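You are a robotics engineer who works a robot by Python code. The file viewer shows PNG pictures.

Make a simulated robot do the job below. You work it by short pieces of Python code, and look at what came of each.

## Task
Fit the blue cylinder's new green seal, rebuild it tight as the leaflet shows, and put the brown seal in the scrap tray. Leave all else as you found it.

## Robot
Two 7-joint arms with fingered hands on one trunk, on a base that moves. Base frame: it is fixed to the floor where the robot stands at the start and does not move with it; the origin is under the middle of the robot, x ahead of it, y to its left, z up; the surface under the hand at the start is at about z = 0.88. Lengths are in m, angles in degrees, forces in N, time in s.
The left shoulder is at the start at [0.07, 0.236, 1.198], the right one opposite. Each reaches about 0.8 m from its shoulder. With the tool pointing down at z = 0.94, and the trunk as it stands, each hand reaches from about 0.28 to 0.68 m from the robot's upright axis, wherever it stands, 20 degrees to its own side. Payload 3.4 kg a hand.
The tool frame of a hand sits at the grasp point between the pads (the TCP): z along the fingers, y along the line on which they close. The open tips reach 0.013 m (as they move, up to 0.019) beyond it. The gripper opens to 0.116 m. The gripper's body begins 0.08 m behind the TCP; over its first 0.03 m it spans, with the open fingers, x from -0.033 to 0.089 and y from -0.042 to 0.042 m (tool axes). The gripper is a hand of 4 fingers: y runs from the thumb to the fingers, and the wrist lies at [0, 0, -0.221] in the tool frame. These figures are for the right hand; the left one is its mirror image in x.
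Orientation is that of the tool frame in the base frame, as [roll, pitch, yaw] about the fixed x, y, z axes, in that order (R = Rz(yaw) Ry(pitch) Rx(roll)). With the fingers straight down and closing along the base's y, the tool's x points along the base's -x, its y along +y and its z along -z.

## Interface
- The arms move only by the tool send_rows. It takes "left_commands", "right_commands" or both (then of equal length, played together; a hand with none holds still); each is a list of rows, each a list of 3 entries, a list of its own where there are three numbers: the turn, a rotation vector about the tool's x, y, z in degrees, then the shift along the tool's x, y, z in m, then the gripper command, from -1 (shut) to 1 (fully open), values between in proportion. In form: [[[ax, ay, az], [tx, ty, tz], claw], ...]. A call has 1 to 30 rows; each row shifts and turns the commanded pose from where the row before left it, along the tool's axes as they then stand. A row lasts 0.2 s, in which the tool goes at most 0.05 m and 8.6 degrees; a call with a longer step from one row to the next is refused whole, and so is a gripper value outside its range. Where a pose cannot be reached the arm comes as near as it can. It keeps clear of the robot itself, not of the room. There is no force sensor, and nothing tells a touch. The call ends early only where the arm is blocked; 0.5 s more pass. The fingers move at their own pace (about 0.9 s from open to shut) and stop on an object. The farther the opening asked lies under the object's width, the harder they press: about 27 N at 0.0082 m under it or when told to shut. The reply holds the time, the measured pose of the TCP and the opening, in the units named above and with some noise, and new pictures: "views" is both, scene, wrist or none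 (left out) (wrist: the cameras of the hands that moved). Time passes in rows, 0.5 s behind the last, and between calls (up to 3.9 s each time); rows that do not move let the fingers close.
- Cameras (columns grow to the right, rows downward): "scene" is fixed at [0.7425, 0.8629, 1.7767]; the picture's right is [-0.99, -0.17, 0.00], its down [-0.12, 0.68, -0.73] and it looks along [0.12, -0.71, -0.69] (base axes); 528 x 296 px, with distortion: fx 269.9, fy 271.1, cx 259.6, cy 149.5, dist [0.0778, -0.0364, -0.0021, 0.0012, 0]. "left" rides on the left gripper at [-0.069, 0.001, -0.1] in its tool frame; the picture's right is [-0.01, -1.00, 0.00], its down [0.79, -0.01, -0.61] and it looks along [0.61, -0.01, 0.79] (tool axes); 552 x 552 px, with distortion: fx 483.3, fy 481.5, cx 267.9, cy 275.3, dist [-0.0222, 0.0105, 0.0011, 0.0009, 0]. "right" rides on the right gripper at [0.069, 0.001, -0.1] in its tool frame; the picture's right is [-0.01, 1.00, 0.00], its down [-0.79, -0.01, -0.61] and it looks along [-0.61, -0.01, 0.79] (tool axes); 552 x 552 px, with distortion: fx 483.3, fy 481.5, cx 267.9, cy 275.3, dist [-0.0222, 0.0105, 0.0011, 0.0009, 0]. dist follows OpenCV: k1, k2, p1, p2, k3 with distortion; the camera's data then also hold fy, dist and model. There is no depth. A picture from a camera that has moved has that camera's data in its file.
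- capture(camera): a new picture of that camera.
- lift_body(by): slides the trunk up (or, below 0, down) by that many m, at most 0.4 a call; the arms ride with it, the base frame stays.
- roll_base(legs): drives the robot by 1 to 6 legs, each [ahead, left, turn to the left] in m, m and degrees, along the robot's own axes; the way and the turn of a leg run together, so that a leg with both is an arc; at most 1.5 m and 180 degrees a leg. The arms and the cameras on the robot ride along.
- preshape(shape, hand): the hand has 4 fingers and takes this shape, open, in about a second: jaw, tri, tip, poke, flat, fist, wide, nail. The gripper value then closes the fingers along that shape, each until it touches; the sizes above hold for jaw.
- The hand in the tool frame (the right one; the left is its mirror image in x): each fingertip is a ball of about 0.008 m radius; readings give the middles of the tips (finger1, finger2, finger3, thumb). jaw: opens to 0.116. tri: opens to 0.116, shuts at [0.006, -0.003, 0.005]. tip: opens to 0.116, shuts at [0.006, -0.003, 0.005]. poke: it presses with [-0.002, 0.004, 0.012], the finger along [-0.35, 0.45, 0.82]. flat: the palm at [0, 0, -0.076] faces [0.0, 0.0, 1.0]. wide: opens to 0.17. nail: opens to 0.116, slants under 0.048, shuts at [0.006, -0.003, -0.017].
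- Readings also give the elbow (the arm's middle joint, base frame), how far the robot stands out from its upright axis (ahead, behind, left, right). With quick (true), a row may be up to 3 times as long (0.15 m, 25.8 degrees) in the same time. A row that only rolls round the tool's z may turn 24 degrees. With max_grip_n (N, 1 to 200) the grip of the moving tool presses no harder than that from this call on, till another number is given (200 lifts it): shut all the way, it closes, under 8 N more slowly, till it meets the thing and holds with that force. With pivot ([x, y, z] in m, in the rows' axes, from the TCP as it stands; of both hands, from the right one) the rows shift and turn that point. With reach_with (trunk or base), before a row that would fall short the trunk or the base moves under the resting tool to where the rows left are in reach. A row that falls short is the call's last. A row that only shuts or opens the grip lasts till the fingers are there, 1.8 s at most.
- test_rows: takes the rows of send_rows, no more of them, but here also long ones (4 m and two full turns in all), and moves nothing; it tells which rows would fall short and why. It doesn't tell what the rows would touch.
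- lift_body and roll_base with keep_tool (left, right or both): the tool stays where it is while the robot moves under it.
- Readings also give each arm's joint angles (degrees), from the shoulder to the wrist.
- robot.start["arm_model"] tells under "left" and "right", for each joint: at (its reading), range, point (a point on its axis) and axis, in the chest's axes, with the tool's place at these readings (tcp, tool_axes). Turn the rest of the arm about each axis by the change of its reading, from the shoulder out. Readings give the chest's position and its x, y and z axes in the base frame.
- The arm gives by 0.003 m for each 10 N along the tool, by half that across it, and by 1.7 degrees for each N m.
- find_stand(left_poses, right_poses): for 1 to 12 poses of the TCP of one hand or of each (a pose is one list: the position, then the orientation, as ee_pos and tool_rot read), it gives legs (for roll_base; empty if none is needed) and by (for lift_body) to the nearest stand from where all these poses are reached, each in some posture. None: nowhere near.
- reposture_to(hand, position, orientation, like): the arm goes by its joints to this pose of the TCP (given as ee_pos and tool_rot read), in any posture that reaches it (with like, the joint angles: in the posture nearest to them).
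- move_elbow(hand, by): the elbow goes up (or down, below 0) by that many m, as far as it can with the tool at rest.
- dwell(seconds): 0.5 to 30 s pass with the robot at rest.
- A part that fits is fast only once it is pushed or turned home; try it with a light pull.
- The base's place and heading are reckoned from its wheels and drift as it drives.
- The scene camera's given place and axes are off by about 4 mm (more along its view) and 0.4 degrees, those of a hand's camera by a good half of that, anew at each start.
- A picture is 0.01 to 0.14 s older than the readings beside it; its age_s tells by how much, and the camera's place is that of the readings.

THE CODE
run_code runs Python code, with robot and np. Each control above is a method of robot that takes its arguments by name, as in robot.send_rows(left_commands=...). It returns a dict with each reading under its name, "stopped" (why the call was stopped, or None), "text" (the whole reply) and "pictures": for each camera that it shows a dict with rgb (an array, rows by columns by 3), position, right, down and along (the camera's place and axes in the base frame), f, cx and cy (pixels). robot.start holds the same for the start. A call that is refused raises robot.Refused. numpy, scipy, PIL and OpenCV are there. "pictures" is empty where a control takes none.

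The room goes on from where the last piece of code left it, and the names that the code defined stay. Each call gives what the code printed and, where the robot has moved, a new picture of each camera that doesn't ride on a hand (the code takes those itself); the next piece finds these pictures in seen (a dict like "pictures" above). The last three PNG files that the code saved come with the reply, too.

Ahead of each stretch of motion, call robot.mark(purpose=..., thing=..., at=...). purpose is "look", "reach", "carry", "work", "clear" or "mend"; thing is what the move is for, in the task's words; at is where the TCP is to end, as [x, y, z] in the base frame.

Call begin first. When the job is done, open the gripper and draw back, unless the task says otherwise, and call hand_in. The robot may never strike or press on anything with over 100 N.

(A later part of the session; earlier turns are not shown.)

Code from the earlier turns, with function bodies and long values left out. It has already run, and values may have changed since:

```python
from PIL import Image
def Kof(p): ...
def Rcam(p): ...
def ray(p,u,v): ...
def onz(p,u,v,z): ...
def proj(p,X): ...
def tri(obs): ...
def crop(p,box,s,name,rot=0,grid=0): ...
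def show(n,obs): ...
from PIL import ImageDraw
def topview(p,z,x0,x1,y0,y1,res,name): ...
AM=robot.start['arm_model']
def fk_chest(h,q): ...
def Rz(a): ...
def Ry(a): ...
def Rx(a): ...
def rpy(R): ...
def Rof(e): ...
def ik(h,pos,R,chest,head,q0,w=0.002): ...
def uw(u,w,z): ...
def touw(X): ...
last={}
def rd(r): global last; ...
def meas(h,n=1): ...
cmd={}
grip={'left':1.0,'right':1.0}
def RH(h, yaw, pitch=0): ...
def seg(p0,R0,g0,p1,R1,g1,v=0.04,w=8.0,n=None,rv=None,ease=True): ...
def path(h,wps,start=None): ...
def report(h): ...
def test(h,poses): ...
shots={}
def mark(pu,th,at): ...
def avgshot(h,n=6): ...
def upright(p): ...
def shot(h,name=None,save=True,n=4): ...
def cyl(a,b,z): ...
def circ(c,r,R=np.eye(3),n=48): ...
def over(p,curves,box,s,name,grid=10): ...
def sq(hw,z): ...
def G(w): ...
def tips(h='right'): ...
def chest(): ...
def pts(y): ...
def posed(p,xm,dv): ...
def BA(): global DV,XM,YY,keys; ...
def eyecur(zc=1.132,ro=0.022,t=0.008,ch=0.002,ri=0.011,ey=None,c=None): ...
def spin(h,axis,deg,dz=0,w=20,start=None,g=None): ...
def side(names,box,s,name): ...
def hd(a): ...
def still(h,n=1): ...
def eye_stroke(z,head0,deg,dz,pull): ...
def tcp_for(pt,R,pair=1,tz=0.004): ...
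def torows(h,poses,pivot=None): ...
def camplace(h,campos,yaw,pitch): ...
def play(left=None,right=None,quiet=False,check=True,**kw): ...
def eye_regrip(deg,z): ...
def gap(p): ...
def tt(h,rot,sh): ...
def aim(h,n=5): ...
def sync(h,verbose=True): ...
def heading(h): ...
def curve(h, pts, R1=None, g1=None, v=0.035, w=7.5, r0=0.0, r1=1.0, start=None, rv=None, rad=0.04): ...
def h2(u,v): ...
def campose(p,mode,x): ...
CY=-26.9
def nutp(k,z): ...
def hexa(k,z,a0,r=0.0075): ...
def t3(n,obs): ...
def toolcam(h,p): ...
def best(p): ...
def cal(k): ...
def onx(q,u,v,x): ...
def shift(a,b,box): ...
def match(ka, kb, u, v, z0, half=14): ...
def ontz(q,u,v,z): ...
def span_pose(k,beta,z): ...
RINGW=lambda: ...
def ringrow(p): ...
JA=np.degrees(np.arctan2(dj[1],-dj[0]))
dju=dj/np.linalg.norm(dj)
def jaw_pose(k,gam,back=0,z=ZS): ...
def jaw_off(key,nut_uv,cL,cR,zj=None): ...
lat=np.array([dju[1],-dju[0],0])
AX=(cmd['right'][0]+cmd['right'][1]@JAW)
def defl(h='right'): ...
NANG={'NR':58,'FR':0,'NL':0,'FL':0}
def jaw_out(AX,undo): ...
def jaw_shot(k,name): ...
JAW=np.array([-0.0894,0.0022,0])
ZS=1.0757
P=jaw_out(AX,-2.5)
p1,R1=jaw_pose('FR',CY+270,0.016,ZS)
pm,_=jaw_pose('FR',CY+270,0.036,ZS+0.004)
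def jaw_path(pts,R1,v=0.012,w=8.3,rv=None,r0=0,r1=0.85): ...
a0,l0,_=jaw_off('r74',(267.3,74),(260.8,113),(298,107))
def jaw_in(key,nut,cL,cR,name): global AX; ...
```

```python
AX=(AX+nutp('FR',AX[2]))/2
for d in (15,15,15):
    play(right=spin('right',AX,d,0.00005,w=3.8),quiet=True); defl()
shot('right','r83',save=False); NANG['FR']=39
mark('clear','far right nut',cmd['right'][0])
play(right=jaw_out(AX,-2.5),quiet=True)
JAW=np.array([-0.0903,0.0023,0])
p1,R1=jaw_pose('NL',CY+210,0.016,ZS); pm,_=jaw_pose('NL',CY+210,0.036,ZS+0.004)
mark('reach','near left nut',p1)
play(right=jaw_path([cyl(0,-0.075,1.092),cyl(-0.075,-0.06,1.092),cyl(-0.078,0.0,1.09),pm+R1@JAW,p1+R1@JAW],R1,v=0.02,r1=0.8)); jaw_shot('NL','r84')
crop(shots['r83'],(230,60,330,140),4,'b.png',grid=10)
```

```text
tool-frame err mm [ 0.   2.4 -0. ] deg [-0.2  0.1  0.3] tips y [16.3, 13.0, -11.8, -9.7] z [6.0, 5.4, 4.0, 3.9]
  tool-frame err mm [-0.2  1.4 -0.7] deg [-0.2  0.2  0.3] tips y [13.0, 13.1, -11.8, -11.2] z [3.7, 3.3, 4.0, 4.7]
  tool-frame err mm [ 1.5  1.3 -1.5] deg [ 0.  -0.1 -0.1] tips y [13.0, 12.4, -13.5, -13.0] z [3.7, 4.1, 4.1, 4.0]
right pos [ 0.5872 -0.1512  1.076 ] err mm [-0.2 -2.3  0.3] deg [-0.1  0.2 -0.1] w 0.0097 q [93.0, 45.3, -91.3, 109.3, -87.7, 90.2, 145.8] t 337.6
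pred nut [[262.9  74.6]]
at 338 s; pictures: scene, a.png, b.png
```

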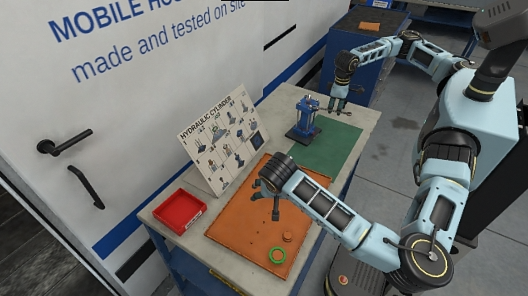

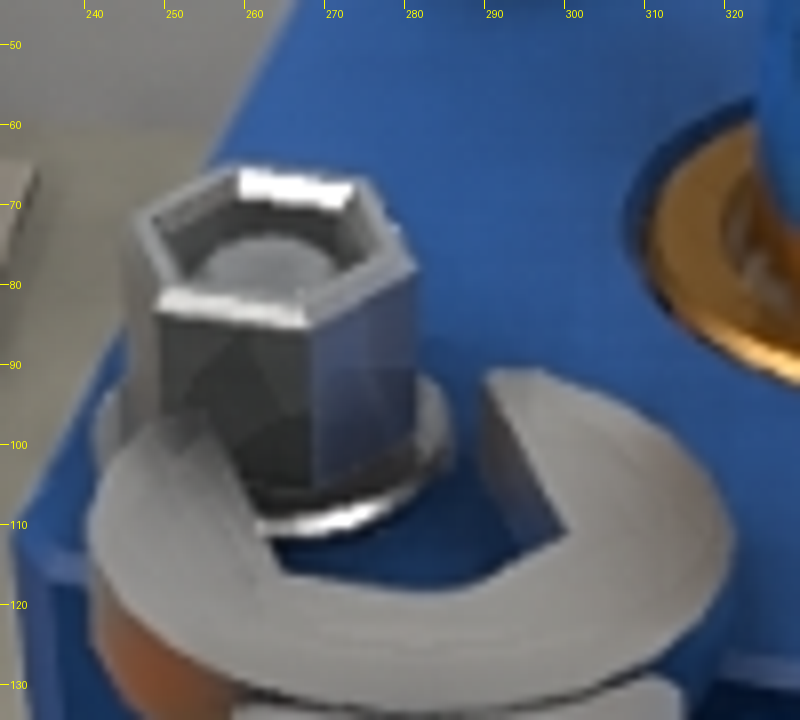

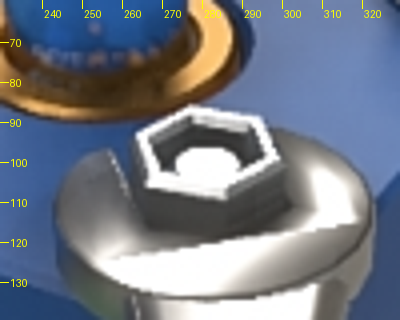

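```python
def jaw_in(key,nut,cL,cR,name,dz=0,extra=0):
    global AX
    al,la,j=jaw_off(key,nut,cL,cR); p0,R0=cmd['right']; p0=p0+[0,0,dz]
    la=la-l0-0.0003; al=al-a0+0.0145+extra
    P=path('right',[dict(p=p0+R0@(lat*la),n=2),dict(p=p0+R0@(lat*la+dju*al),n=5,ease=False)])
    play(right=P,quiet=True); defl(); sync('right',False); p=shot('right',name,save=False); p['aim']=cmd['right']; crop(p,(230,60,330,140),5,'a.png',grid=10)
    AX=cmd['right'][0]+cmd['right'][1]@j
mark('work','loosen the near left nut with the spanner',cmd['right'][0])
jaw_in('r84',(263,75.2),(264.3,116),(300.3,111),'r85',dz=0.0008,extra=-0.0007); print(AX-nutp('NL',AX[2]))
```

```text
nut-jaw along 19.3 left 1.03 jaw [-0.0871  0.0019  0.003 ]
  tool-frame err mm [ 1.1  0.7 -1. ] deg [0.1 0.2 0.2] tips y [12.4, 12.4, -13.5, -11.9] z [5.5, 4.1, 4.1, 4.7]
[-0.00100464  0.00111633  0.        ]
at 339 s; pictures: scene, a.png
```

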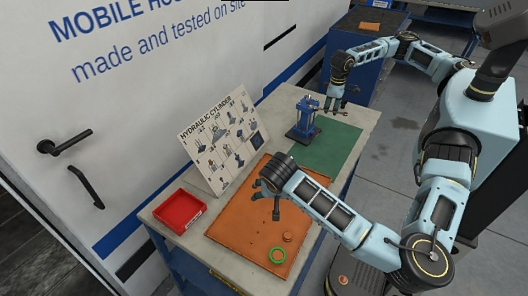

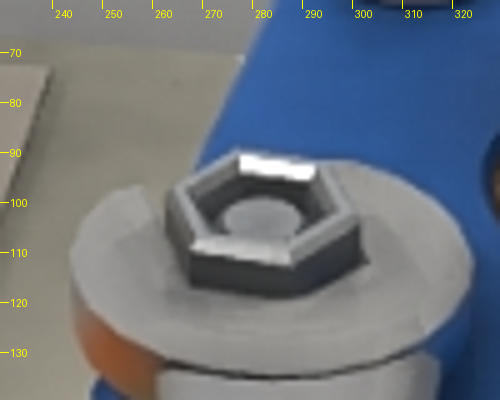

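```python
AX=(AX+nutp('NL',AX[2]))/2
for d in (15,30):
    play(right=spin('right',AX,d,0.00005,w=3.8),quiet=True); defl()
NANG['NL']=39
mark('clear','near left nut',cmd['right'][0])
play(right=jaw_out(AX,-2.5),quiet=True); p=shot('right','r86',save=False); crop(p,(230,45,330,140),5,'a.png',grid=10)
JAW=np.array([-0.0878,0.0017,0]); ZS=1.0762
p1,R1=jaw_pose('FL',CY+150,0.016,ZS); pm,_=jaw_pose('FL',CY+150,0.034,ZS+0.004)
P=jaw_path([cyl(-0.065,0.04,1.092),cyl(-0.04,0.07,1.092),pm+R1@JAW,p1+R1@JAW],R1,v=0.02,r1=0.85); print(len(P))
test('right',P+path('right',[dict(p=jaw_pose('FL',CY+150,0,ZS)[0],n=2)],start=P[-1]))
```

```text
tool-frame err mm [1.3 4.5 1.2] deg [-0.1  0.1  0.2] tips y [17.6, 13.6, -11.3, -7.6] z [6.9, 3.8, 2.8, 2.7]
  tool-frame err mm [ 1.7 -0.1 -0.9] deg [-0.1 -0.1  0.1] tips y [13.0, 11.9, -12.4, -12.4] z [5.2, 3.9, 4.5, 4.3]
17
right hand would fall short: row 13, 14 (row 13: joint 3, 7 at its end (1 is at the shoulder); short by 0.004 m and 3.0 degrees; another posture of the arm reaches the last pose; with reach_with the robot looks for a place from which the rows are in reach)
right fingertips at the last pose, as now bent (base frame): [[0.722, -0.086, 1.072], [0.733, -0.123, 1.072], [0.709, -0.13, 1.072], [0.699, -0.095, 1.071]]
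at 344 s; pictures: scene, a.png
```

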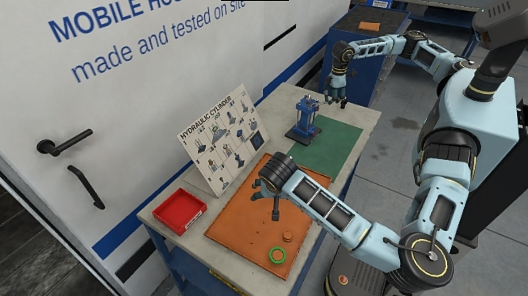

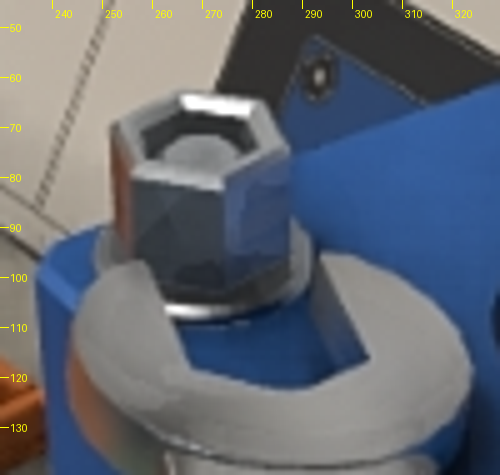

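```python
side(['r72','r86'],(210,70,370,552),2,'a.png')
P=jaw_path([cyl(-0.065,0.04,1.092),cyl(-0.03,0.068,1.092),pm+R1@JAW,p1+R1@JAW],R1,v=0.02,r0=0.1,r1=1.0); print(len(P))
Q=P+path('right',[dict(p=jaw_pose('FL',CY+150,0,ZS)[0],n=2)],start=P[-1]); test('right',Q)
ch=np.array(last['chest position']); q0=np.array([120,10,-135,60,-50,70,165.])
for dz in (0.05,0,-0.06,-0.12):
    for pose in (p1,jaw_pose('FL',CY+150,0,ZS)[0]):
        qq,e,ea=ik('right',pose,R1,ch+[0,0,dz],-20.9,q0); print(dz,qq.round(0),round(e,4),round(ea,1))
```

```text
16
right hand would fall short: row 15 (row 15: joint 3, 7 at its end (1 is at the shoulder); short by 0.01 m and 6.0 degrees; another posture of the arm reaches the last pose; with reach_with the robot looks for a place from which the rows are in reach)
right fingertips at the last pose, as now bent (base frame): [[0.722, -0.086, 1.072], [0.733, -0.123, 1.072], [0.709, -0.13, 1.072], [0.699, -0.095, 1.071]]
0.05 [ 114.    0. -145.   64.  -31.   62.  170.] 0.0095 7.4
0.05 [ 113.    0. -145.   61.  -32.   63.  170.] 0.0081 6.0
0 [ 121.    0. -145.   66.  -28.   66.  170.] 0.0081 6.8
0 [ 120.    1. -145.   63.  -30.   67.  170.] 0.0069 5.4
-0.06 [ 128.   -0. -145.   66.  -25.   71.  170.] 0.0063 5.5
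-0.06 [ 126.    0. -145.   63.  -27.   73.  170.] 0.0052 4.2
-0.12 [ 134.   -1. -145.   63.  -22.   78.  170.] 0.0045 3.9
-0.12 [ 132.   -1. -145.   59.  -24.   80.  170.] 0.0032 2.6
at 344 s; pictures: scene, a.png
```

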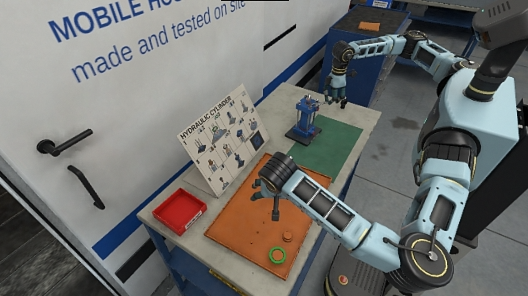

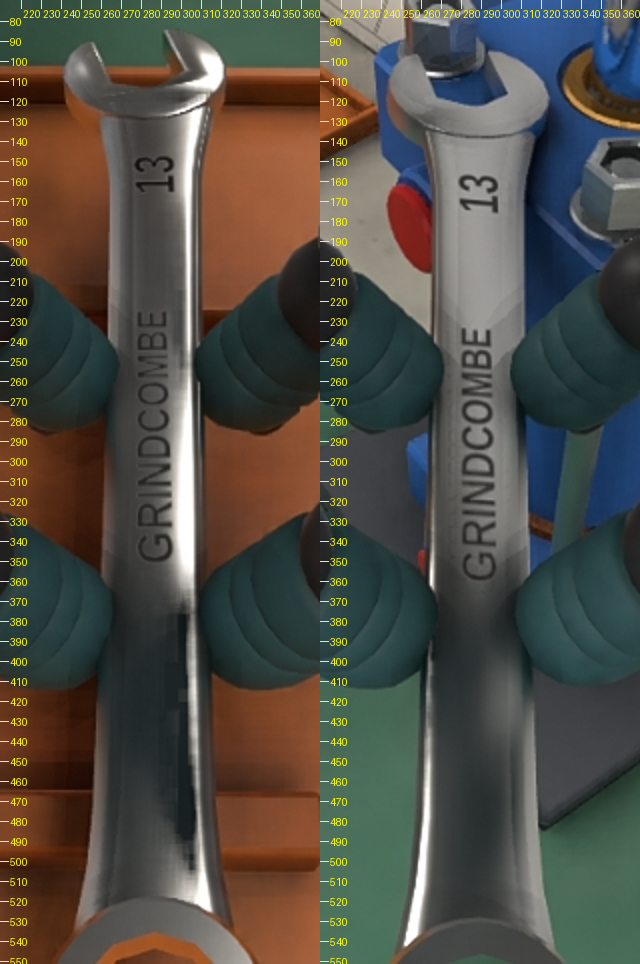

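```python
p=shot('scene','S2',save=False); crop(p,(130,40,430,260),4,'s.png',grid=20)
shot('right','r87'); shot('left','l46')
print(AM['right']['range'])
```

```text
[[-66.0, 170.0], [-23.0, 147.0], [-147.0, 147.0], [2.0, 144.0], [-164.0, 164.0], [-115.0, 115.0], [-172.0, 172.0]]
at 344 s; pictures: s.png, r87.png, l46.png
```

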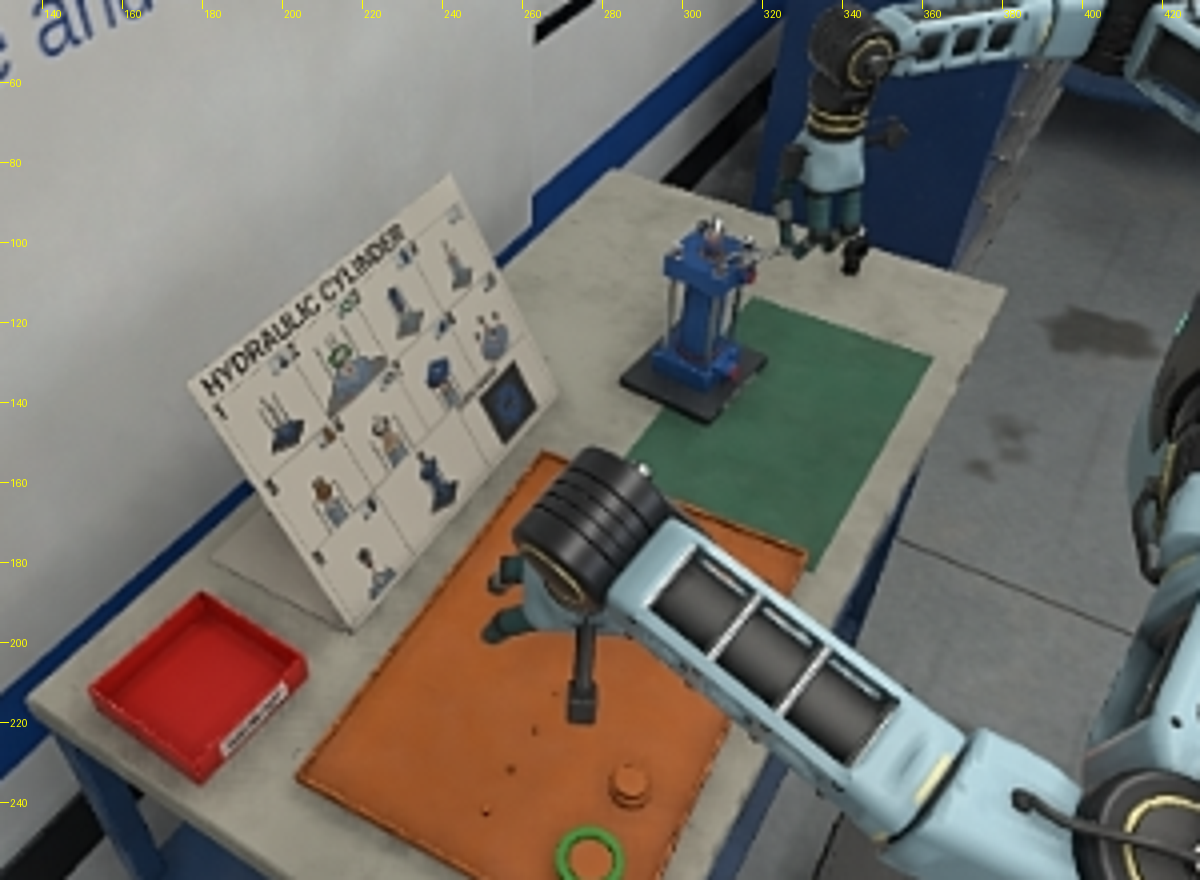

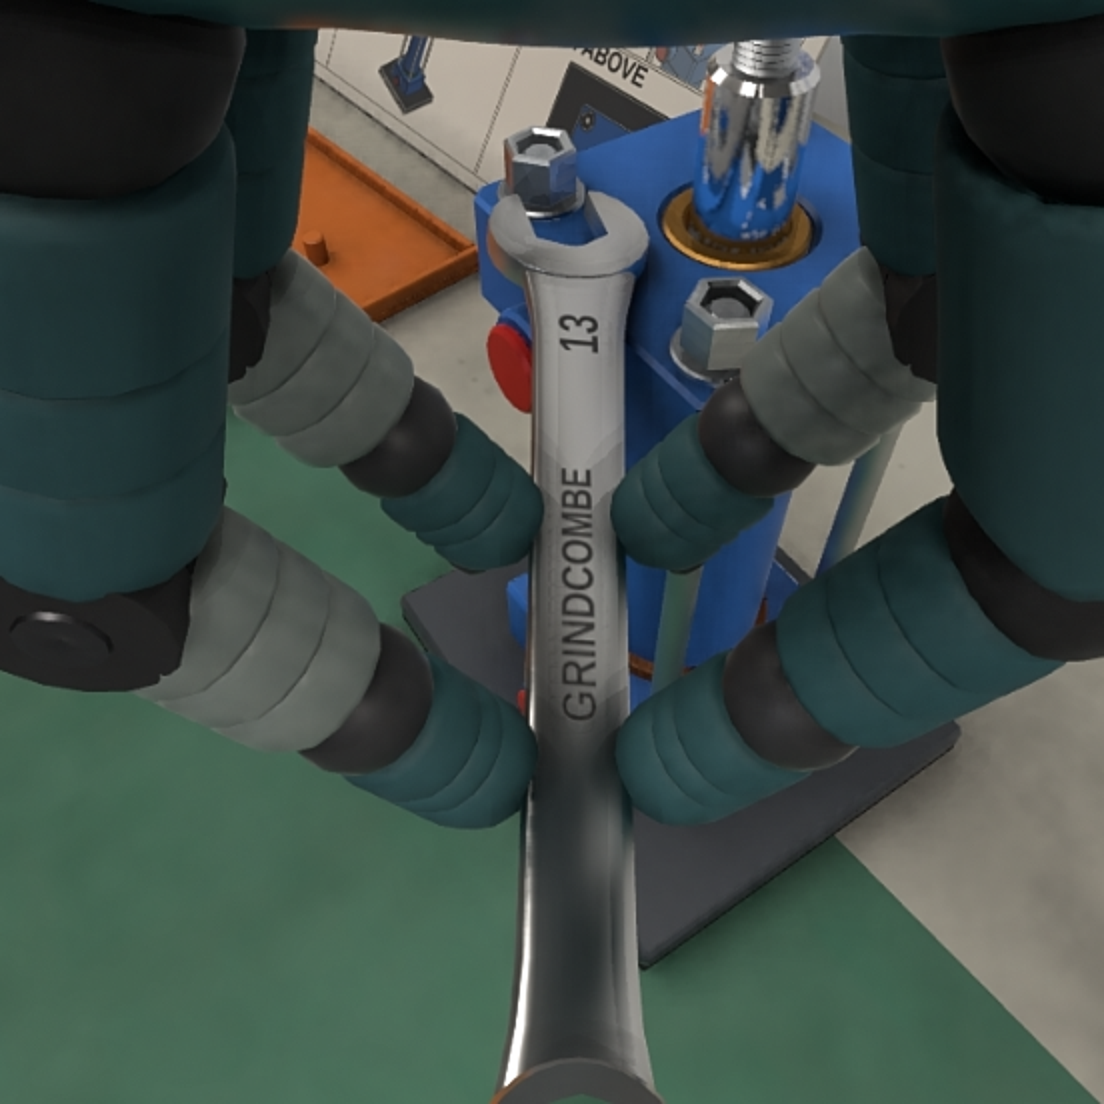

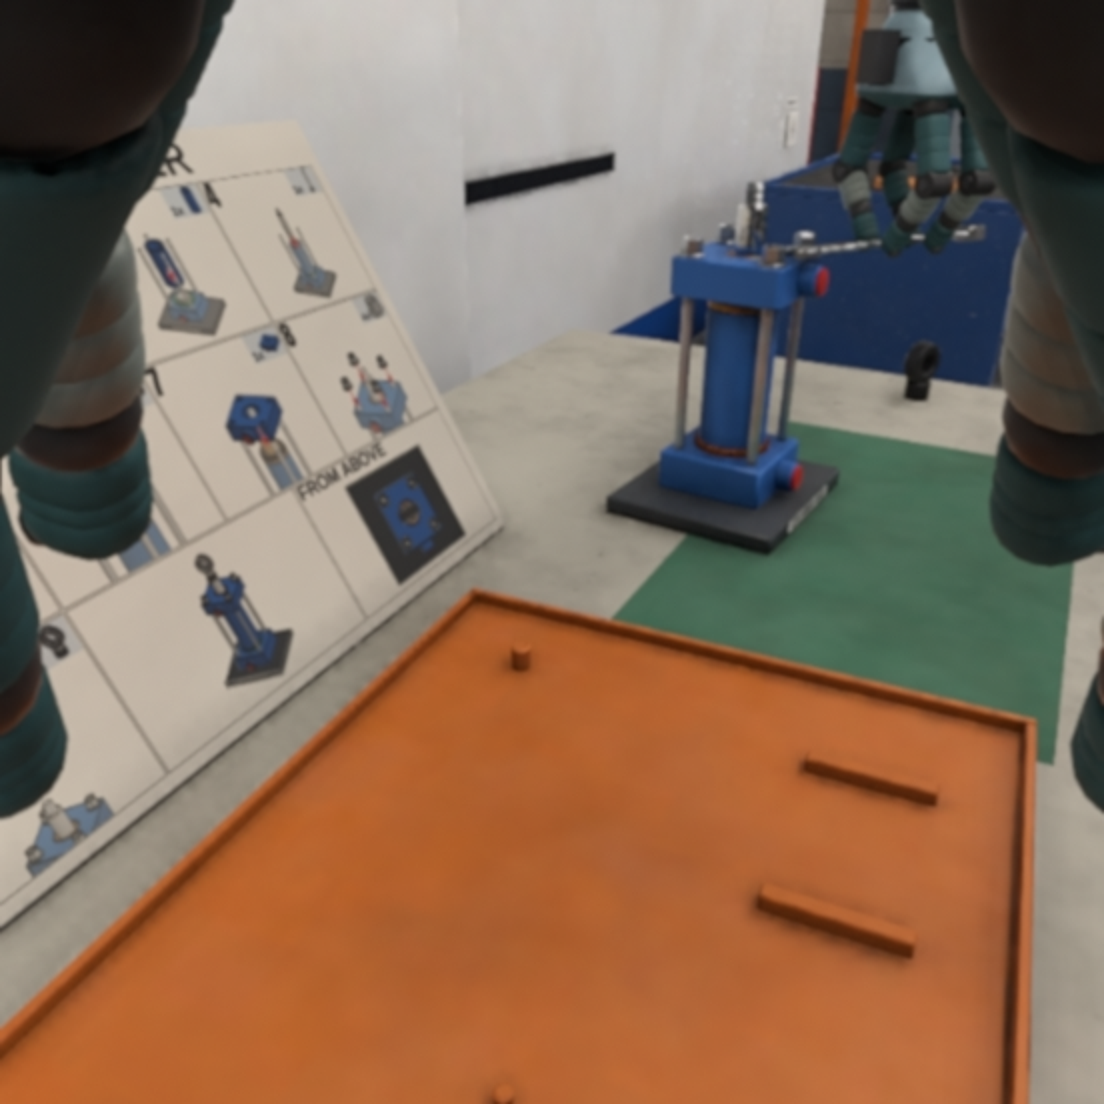

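```python
def scan(gam,cz,q0s,back=0):
    p,R=jaw_pose('FL',gam,back); out=[]
    for q0 in q0s:
        q,e,ea=ik('right',p,R,np.array([0.2295,0.1468,cz]),-20.9,np.array(q0,float))
        out.append((round(e*1000+ea,2),q.round(0)))
    return out
for cz in (1.0,1.1,1.17,1.29,1.4):
  for dg in (0,3):
    print(cz,dg,scan(CY+150+dg,cz,[[90,30,-140,70,-40,100,165],[90,30,140,70,40,100,165],[60,10,0,70,0,-90,165],[80,0,-20,60,-160,100,165]]))
print('wrap A')
for cz in (1.17,1.29,1.4):
  for beta in (60,65,100,107,112,116):
    print(cz,beta,scan(beta+JA,cz,[[90,40,-90,60,-90,90,-150]]))
```

```text
1.0 0 [(np.float64(5.03), array([ 128.,  -13., -145.,   14.,  -22.,  113.,  164.])), (np.float64(6.67), array([129., -21., 145.,  16.,  45., 113., 155.])), (np.float64(301.91), array([162., -21., 145., 136., -70., -73., 170.])), (np.float64(5.03), array([ 128.,  -13., -145.,   14.,  -22.,  113.,  164.]))]
1.0 3 [(np.float64(2.77), array([ 129.,  -12., -145.,   16.,  -22.,  113.,  161.])), (np.float64(8.14), array([129., -21., 145.,  17.,  45., 113., 151.])), (np.float64(295.23), array([163., -21., 145., 135., -71., -73., 170.])), (np.float64(2.77), array([ 129.,  -12., -145.,   16.,  -22.,  113.,  161.]))]
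1.1 0 [(np.float64(1.28), array([ 135.,   -3., -145.,   51.,  -22.,   89.,  170.])), (np.float64(23.64), array([113., -20., 145.,   5.,  42., 113., 160.])), (np.float64(284.53), array([151., -21., 145., 137., -67., -76., 170.])), (np.float64(1.28), array([ 135.,   -3., -145.,   51.,  -22.,   89.,  170.]))]
1.1 3 [(np.float64(0.0), array([ 135.,   -0., -140.,   54.,  -27.,   88.,  170.])), (np.float64(26.17), array([115., -20., 145.,   7.,  42., 113., 156.])), (np.float64(277.85), array([151., -21., 145., 137., -69., -76., 170.])), (np.float64(0.0), array([ 135.,   -0., -140.,   54.,  -27.,   88.,  170.]))]
1.17 0 [(np.float64(6.2), array([ 131.,   -1., -145.,   60.,  -24.,   79.,  170.])), (np.float64(34.5), array([104., -21., 112.,   4.,  73., 110., 159.])), (np.float64(273.26), array([141., -21., 145., 135., -65., -78., 170.])), (np.float64(34.66), array([  99.,   -8.,  -70.,   23., -102.,  113.,  170.]))]
1.17 3 [(np.float64(1.48), array([ 133.,   -0., -145.,   64.,  -25.,   77.,  170.])), (np.float64(37.16), array([104., -21., 105.,   4.,  79., 111., 156.])), (np.float64(266.61), array([141., -21., 145., 134., -66., -77., 170.])), (np.float64(34.18), array([ 98.,  -2., -71.,  33., -99., 113., 170.]))]
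1.29 0 [(np.float64(12.55), array([ 119.,    1., -145.,   63.,  -30.,   66.,  170.])), (np.float64(42.34), array([ 92., -21., 137.,   4.,  43.,  99., 160.])), (np.float64(254.14), array([121., -21., 145., 123., -57., -79., 170.])), (np.float64(32.29), array([  63.,   -2.,  -34.,   57., -146.,  113.,  170.]))]
1.29 3 [(np.float64(8.58), array([ 121.,    1., -145.,   67.,  -31.,   65.,  170.])), (np.float64(44.93), array([ 91., -21., 130.,   4.,  51., 100., 157.])), (np.float64(247.83), array([121., -21., 145., 123., -58., -78., 170.])), (np.float64(28.72), array([  63.,    2.,  -38.,   62., -140.,  113.,  170.]))]
1.4 0 [(np.float64(15.06), array([ 103.,   -1., -145.,   56.,  -36.,   59.,  170.])), (np.float64(35.9), array([ 79., -21., 121.,   4.,  56.,  86., 160.])), (np.float64(229.74), array([ 98., -21., 145., 102., -44., -72., 170.])), (np.float64(0.79), array([  46.,   -4.,  -28.,   65., -162.,  108.,  170.]))]
1.4 3 [(np.float64(11.67), array([ 105.,    0., -145.,   60.,  -38.,   57.,  170.])), (np.float64(38.38), array([ 79., -21., 108.,   4.,  68.,  87., 156.])), (np.float64(224.52), array([ 99., -21., 145., 102., -46., -72., 170.])), (np.float64(0.0), array([  46.,   -2.,  -31.,   67., -158.,  108.,  170.]))]
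wrap A
1.17 60 [(np.float64(7.09), array([ 103.,  -13.,  -92.,   11.,  -82.,  100., -146.]))]
1.17 65 [(np.float64(3.01), array([ 103.,  -13.,  -91.,   11.,  -84.,  101., -151.]))]
1.17 100 [(np.float64(0.0), array([ 102.,   11.,  -85.,   58.,  -84.,  102., -163.]))]
1.17 107 [(np.float64(0.0), array([  99.,   13.,  -81.,   62.,  -87.,  104., -168.]))]
1.17 112 [(np.float64(3.1), array([  97.,   16.,  -77.,   67.,  -90.,  106., -170.]))]
1.17 116 [(np.float64(9.34), array([  96.,   18.,  -76.,   72.,  -90.,  106., -170.]))]
1.29 60 [(np.float64(0.0), array([  91.,   -9.,  -92.,   20.,  -88.,   90., -142.]))]
1.29 65 [(np.float64(0.0), array([  91.,   -3.,  -92.,   31.,  -87.,   90., -142.]))]
1.29 100 [(np.float64(0.0), array([  90.,   14.,  -90.,   65.,  -90.,   91., -160.]))]
1.29 107 [(np.float64(0.0), array([  90.,   17.,  -90.,   69.,  -90.,   91., -166.]))]
1.29 112 [(np.float64(0.0), array([  90.,   19.,  -90.,   72.,  -90.,   91., -170.]))]
1.29 116 [(np.float64(5.31), array([  91.,   21.,  -91.,   76.,  -90.,   90., -170.]))]
1.4 60 [(np.float64(4.62), array([  80.,  -13., -101.,   11.,  -84.,   78., -146.]))]
1.4 65 [(np.float64(0.5), array([  80.,  -13., -101.,   11.,  -83.,   79., -151.]))]
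1.4 100 [(np.float64(0.0), array([  83.,   12.,  -99.,   60.,  -91.,   78., -162.]))]
1.4 107 [(np.float64(0.0), array([  83.,   14., -100.,   64.,  -91.,   77., -167.]))]
1.4 112 [(np.float64(1.45), array([  85.,   16., -102.,   68.,  -90.,   76., -170.]))]
1.4 116 [(np.float64(6.18), array([  87.,   18., -105.,   73.,  -90.,   74., -170.]))]
at 344 s; pictures: none, as the robot has not moved
```

```python
for cz in (1.2,1.1):
  for h in ('right','left'):
    q,e,ea=ik(h,*cmd[h],np.array([0.2295,0.1468,cz]),-20.9,np.array(last[h+'_joint angles']))
    print(cz,h,q.round(0),round(e*1000,1),round(ea,1))
for cz in (1.06,1.08,1.1,1.12):
  for back in (0.024,0.012,0):
    print(cz,back,scan(CY+150+1,cz,[[90,30,-140,70,-40,100,165]],back))
print(cmd['left'][0])
```

```text
1.2 right [ 97.  49. -82.  98. -84. 103.  89.] 0.0 0.0
1.2 left [-14.  94.  34.  95. -63.  94.  38.] 0.0 0.0
1.1 right [109.  44. -81.  87. -76. 112.  87.] 0.0 0.0
1.1 left [-11. 110.  34.  82. -51. 100.  36.] 0.0 0.0
1.06 0.024 [(np.float64(1.0), array([ 140.,   -5., -145.,   50.,  -18.,   93.,  170.]))]
1.06 0.012 [(np.float64(0.0), array([ 137.,   -4., -143.,   47.,  -21.,   95.,  170.]))]
1.06 0 [(np.float64(0.0), array([ 134.,   -3., -139.,   43.,  -27.,   97.,  170.]))]
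1.08 0.024 [(np.float64(2.49), array([ 140.,   -4., -145.,   54.,  -19.,   90.,  170.]))]
1.08 0.012 [(np.float64(0.32), array([ 138.,   -4., -145.,   52.,  -20.,   90.,  170.]))]
1.08 0 [(np.float64(0.0), array([ 135.,   -3., -142.,   48.,  -24.,   92.,  170.]))]
1.1 0.024 [(np.float64(3.85), array([ 139.,   -3., -145.,   58.,  -19.,   86.,  170.]))]
1.1 0.012 [(np.float64(1.86), array([ 137.,   -3., -145.,   55.,  -20.,   87.,  170.]))]
1.1 0 [(np.float64(0.0), array([ 136.,   -3., -144.,   53.,  -22.,   88.,  170.]))]
1.12 0.024 [(np.float64(5.15), array([ 138.,   -2., -145.,   61.,  -20.,   83.,  170.]))]
1.12 0.012 [(np.float64(3.28), array([ 137.,   -2., -145.,   58.,  -21.,   84.,  170.]))]
1.12 0 [(np.float64(1.13), array([ 135.,   -2., -145.,   56.,  -22.,   85.,  170.]))]
[0.77543952 0.38196659 1.12995187]
at 344 s; pictures: none, as the robot has not moved
```

```python
sync('right',False); sync('left',False)
zj=np.array([0,0,ZS])
pS,RS=jaw_pose('FL',CY+151,0.026)
mark('reach','far-left nut with the spanner',pS)
R1=RH('right',-50)
P=jaw_path([nutp('NL',ZS+0.012)+0.036*hd(CY+175),nutp('NL',ZS+0.014)+0.036*hd(CY+110),nutp('FL',ZS+0.010)+0.030*hd(CY+140)],R1,v=0.012,r1=1.0)
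print(len(P),[ (p.round(3)) for p,R,g in P[::3]])
test('right',P)
```

```text
12 [array([ 0.597, -0.22 ,  1.078]), array([ 0.579, -0.16 ,  1.087]), array([ 0.612, -0.109,  1.09 ]), array([ 0.657, -0.098,  1.087])]
every row is in reach
right fingertips at the last pose, as now bent (base frame): [[0.671, -0.075, 1.082], [0.695, -0.104, 1.082], [0.676, -0.121, 1.082], [0.653, -0.092, 1.081]]
at 344 s; pictures: scene
```

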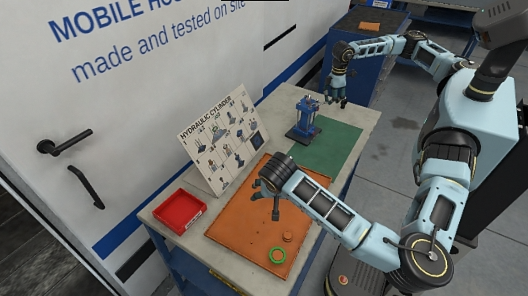

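```python
play(right=P)
r=rd(robot.lift_body(by=-0.21,keep_tool='both')); print(r['stopped'],r['chest position'])
sync('right'); sync('left'); report('right'); report('left')
P=jaw_path([pS+RS@JAW],RS,v=0.006,w=6,r1=1.0)
print(len(P)); test('right',P)
```

```text
right pos [ 0.6745 -0.096   1.0873] err mm [0.5 1.8 1.1] deg [0.1 0.1 0.2] w 0.0 q [119.7, 15.6, -126.7, 85.2, -56.7, 68.2, 172.5] t 347.4
None [0.2297, 0.1478, 1.0771]
sync right drift [0.2 0.5 0.7] [-0.01  0.02 -0.01] meas-aim [-0.3 -0.   1.3]
sync left drift [0. 0. 0.] [0. 0. 0.] meas-aim [-1.5  0.4  1.1]
right pos [ 0.674  -0.0974  1.0882] err mm [-0.3 -0.   1.3] deg [0.  0.1 0.2] w 0.0 q [133.8, 11.8, -116.9, 64.6, -45.4, 96.2, 163.7] t 351.2
left pos [0.7739 0.3824 1.1311] err mm [-1.5  0.4  1.1] deg [0.1 0.  0. ] w 0.1157 q [-12.2, 111.9, 37.8, 78.9, -49.2, 103.2, 36.5] t 351.2
6
every row is in reach
right fingertips at the last pose, as now bent (base frame): [[0.699, -0.067, 1.069], [0.711, -0.103, 1.069], [0.7, -0.107, 1.069], [0.689, -0.072, 1.069]]
at 351 s; pictures: scene
```

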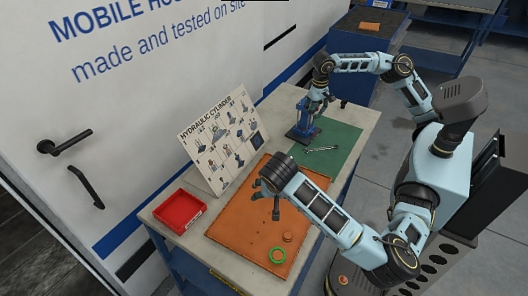

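```python
p=shot('scene','S3',save=False); crop(p,(270,70,390,190),8,'s.png',grid=10)
sync('right',False); p=shot('right','r88'); p['aim']=cmd['right']; shot('left','l47'); tips()
```

```text
[[0.0191, 0.0064, 0.0054], [-0.0192, 0.0064, 0.005], [-0.0193, -0.0067, 0.0048], [0.0184, -0.0053, 0.005]]
at 351 s; pictures: scene, s.png, r88.png, l47.png
```

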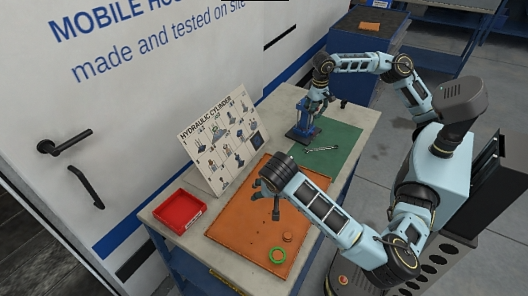

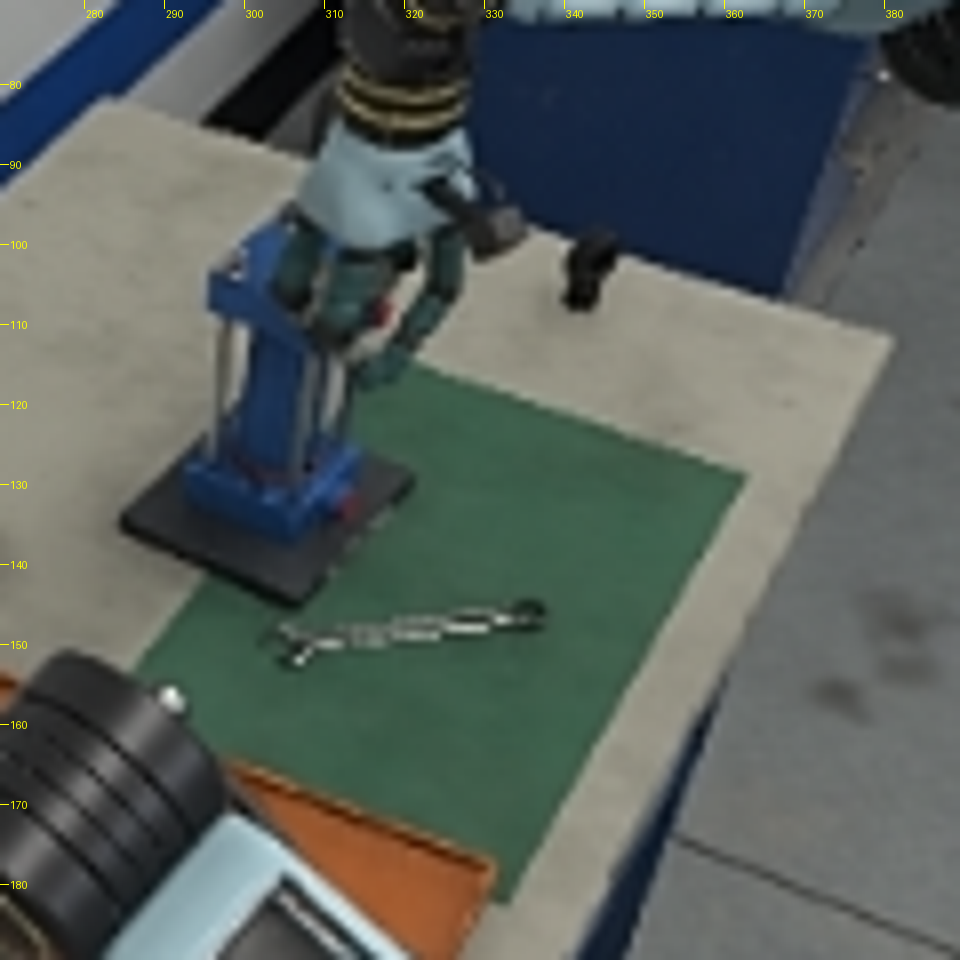

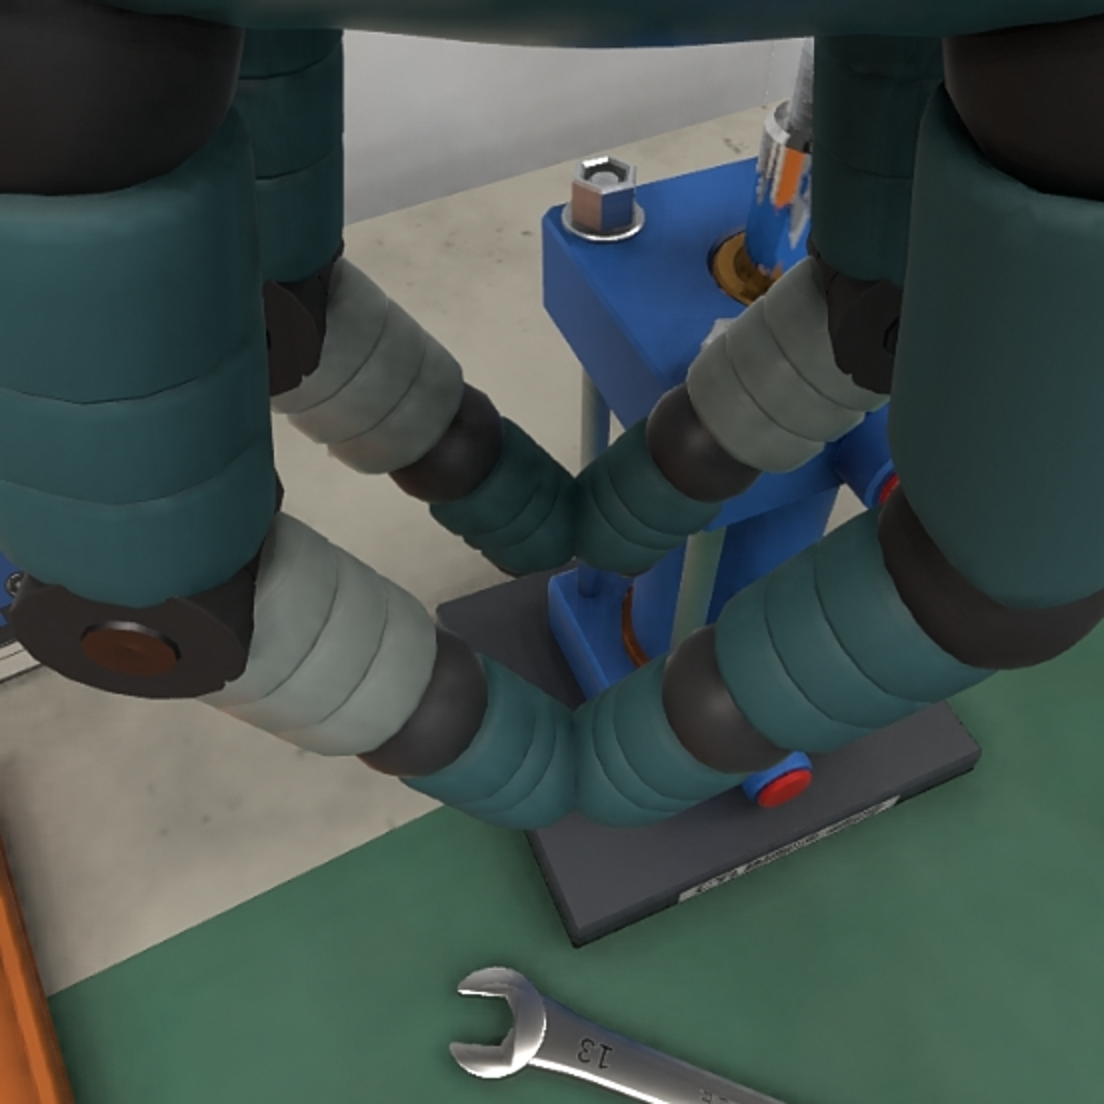

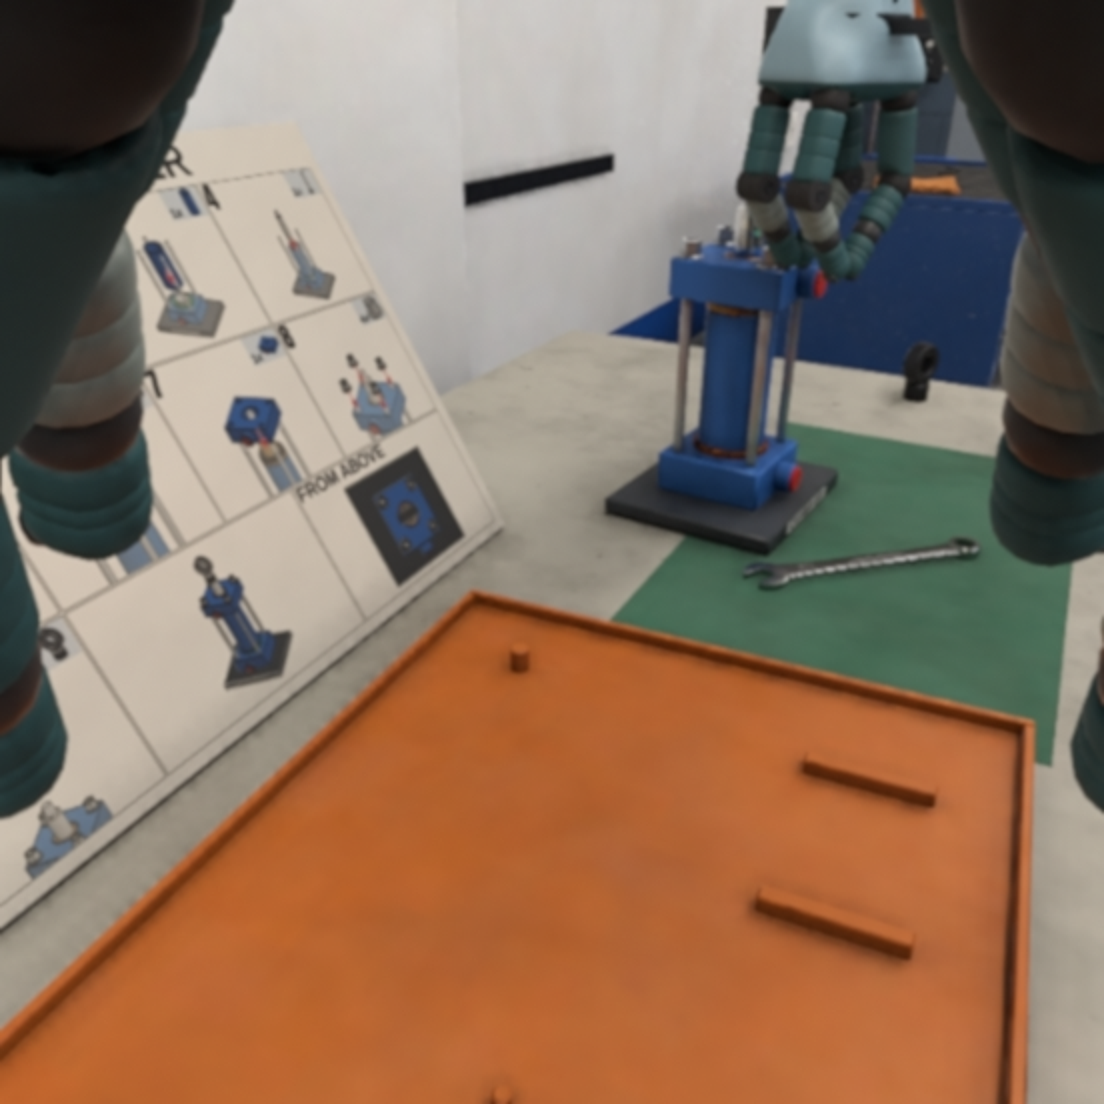

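```python
ks=[k for k in shots if k.startswith('r') and k[1:].isdigit() and 52<=int(k[1:])<=87]
for k in ks:
    p=shots[k]; T=np.array(p['tips'])*1000
    print(k,p.get('time_s'),p['tcp'].round(3),'y',T[:,1].round(1),'z',T[:,2].round(1))
ims=[]
sel=ks[-20:]
W=Image.new('RGB',(110*len(sel),1104))
for i,k in enumerate(sel):
    im=Image.fromarray(shots[k]['rgb']).crop((262,0,317,552)).resize((110,1104),Image.BICUBIC); ImageDraw.Draw(im).text((2,2),k,fill='yellow'); W.paste(im,(110*i,0))
W.save('a.png')
```

```text
r52 None [0.658 0.128 0.926] y [ 3.8  5.3  0.8 -5. ] z [ 0.9  2.4 -0.6  1.5]
r53 None [0.659 0.128 0.9  ] y [ 3.8  5.3  0.8 -5. ] z [ 0.9  2.4 -0.6  1.5]
r54 None [0.658 0.128 0.9  ] y [ 19.1  18.9 -18.8 -19. ] z [4.9 5.  5.7 5.2]
r55 None [0.658 0.128 0.9  ] y [ 25.3  24.8 -25.3 -25. ] z [5.3 3.9 5.5 4.7]
r56 None [0.651 0.136 0.901] y [ 20.2  18.5 -19.  -17.6] z [4.8 4.7 5.4 3.9]
r57 None [0.652 0.137 0.902] y [ 15.   14.  -13.4 -14.9] z [5.4 4.9 4.6 4.7]
r58 None [0.651 0.137 0.921] y [ 14.4  12.5 -12.1 -13.7] z [4.6 5.4 4.2 5.2]
r59 None [ 0.56  -0.223  1.092] y [ 14.4  12.9 -12.1 -14. ] z [4.6 5.  5.  4.9]
r60 None [ 0.563 -0.22   1.088] y [ 14.4  12.9 -12.1 -14. ] z [4.6 5.  5.  4.9]
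r61 None [ 0.563 -0.219  1.081] y [ 14.4  12.9 -11.3 -14. ] z [4.6 5.  3.6 4.9]
r62 None [ 0.563 -0.222  1.081] y [ 14.4  12.  -12.5 -14. ] z [4.6 4.5 4.  4.9]
r63 None [ 0.581 -0.276  1.082] y [ 14.4  12.8 -12.5 -14. ] z [4.6 5.1 4.  4.9]
r64 None [ 0.577 -0.271  1.087] y [ 14.4  12.8 -12.5 -14. ] z [4.6 5.1 4.  4.9]
r65 None [ 0.576 -0.272  1.084] y [ 14.4  12.8 -12.5 -14. ] z [4.6 5.1 4.  4.9]
r66 None [ 0.573 -0.275  1.104] y [ 14.4  12.8 -12.5 -14. ] z [4.6 5.1 4.  4.9]
r67 None [0.652 0.139 0.916] y [ 14.4  12.8 -12.5 -14. ] z [4.6 5.1 4.  4.9]
r68 None [0.649 0.14  0.906] y [ 21.7  20.4 -20.7 -15.9] z [5.3 5.  3.4 2.8]
r69 None [0.666 0.186 0.932] y [ 21.7  20.4 -20.7 -21.1] z [5.3 5.  3.4 5.2]
r70 None [0.666 0.181 0.901] y [ 19.5  20.3 -20.4 -18.8] z [4.6 3.7 3.7 5.2]
r71 None [0.666 0.181 0.901] y [ 11.4  11.2 -13.5 -12.4] z [4.9 3.9 4.8 4.8]
r72 None [0.666 0.181 0.921] y [ 11.4  11.2 -13.3 -12.4] z [4.9 3.9 4.3 4.8]
r73 None [ 0.595 -0.302  1.075] y [ 11.4  13.2 -13.3 -12.4] z [4.9 5.1 4.3 4.8]
r74 None [ 0.601 -0.299  1.074] y [ 11.4  13.2 -13.3 -12.4] z [4.9 5.1 4.3 4.8]
r75 None [ 0.606 -0.287  1.073] y [ 11.4  13.2 -13.3 -12.4] z [4.9 5.1 4.3 4.8]
r76 None [ 0.612 -0.29   1.075] y [ 13.9  13.2 -12.5 -10.7] z [4.9 5.1 4.2 4.8]
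r77 None [ 0.62  -0.296  1.076] y [ 15.7  14.5 -12.5  -8.5] z [6.3 4.9 4.2 4.1]
r78 None [ 0.627 -0.3    1.074] y [ 14.9  14.5 -12.5  -9.8] z [4.8 4.9 4.2 3.7]
r79 None [ 0.634 -0.303  1.075] y [ 14.9  14.5 -12.5  -9.8] z [4.8 4.9 4.2 3.7]
r80 None [ 0.7   -0.301  1.074] y [ 12.2  12.1 -12.5 -12.4] z [3.3 4.1 4.6 4.5]
r81 None [ 0.652 -0.326  1.075] y [ 12.2  12.1 -12.5 -12.4] z [3.3 4.1 4.6 4.5]
r82 None [ 0.657 -0.311  1.074] y [ 12.2  12.1 -12.5 -13.3] z [3.3 4.1 4.6 4.6]
r83 None [ 0.721 -0.335  1.077] y [ 13.   12.4 -13.5 -13. ] z [3.7 4.1 4.1 4. ]
r84 None [ 0.587 -0.151  1.076] y [ 11.9  12.4 -13.5 -11.9] z [3.3 4.1 4.1 4.7]
r85 None [ 0.604 -0.146  1.077] y [ 12.4  12.4 -13.5 -11.9] z [5.5 4.1 4.1 4.7]
r86 None [ 0.599 -0.225  1.077] y [ 12.2  11.9 -12.4 -11.9] z [4.5 3.9 4.5 5.1]
r87 None [ 0.599 -0.225  1.077] y [ 12.2  11.9 -12.4 -11.9] z [4.5 3.9 4.5 5.1]
at 351 s; pictures: none, as the robot has not moved
```

View /a.png

```text
The path /a.png does not exist. Please provide a valid path.
```

```python
import os; print(os.getcwd())
sel=['r71','r72','r73','r76','r79','r80','r81','r83','r84','r85','r86','r87']
W=Image.new('RGB',(140*len(sel),1104))
for i,k in enumerate(sel):
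    im=Image.fromarray(shots[k]['rgb']).crop((254,0,324,552)).resize((140,1104),Image.BICUBIC); ImageDraw.Draw(im).text((2,2),k,fill='yellow'); W.paste(im,(140*i,0))
W.save('b.png')
```

```text
/workdir/runs/start0
at 351 s; pictures: b.png
```

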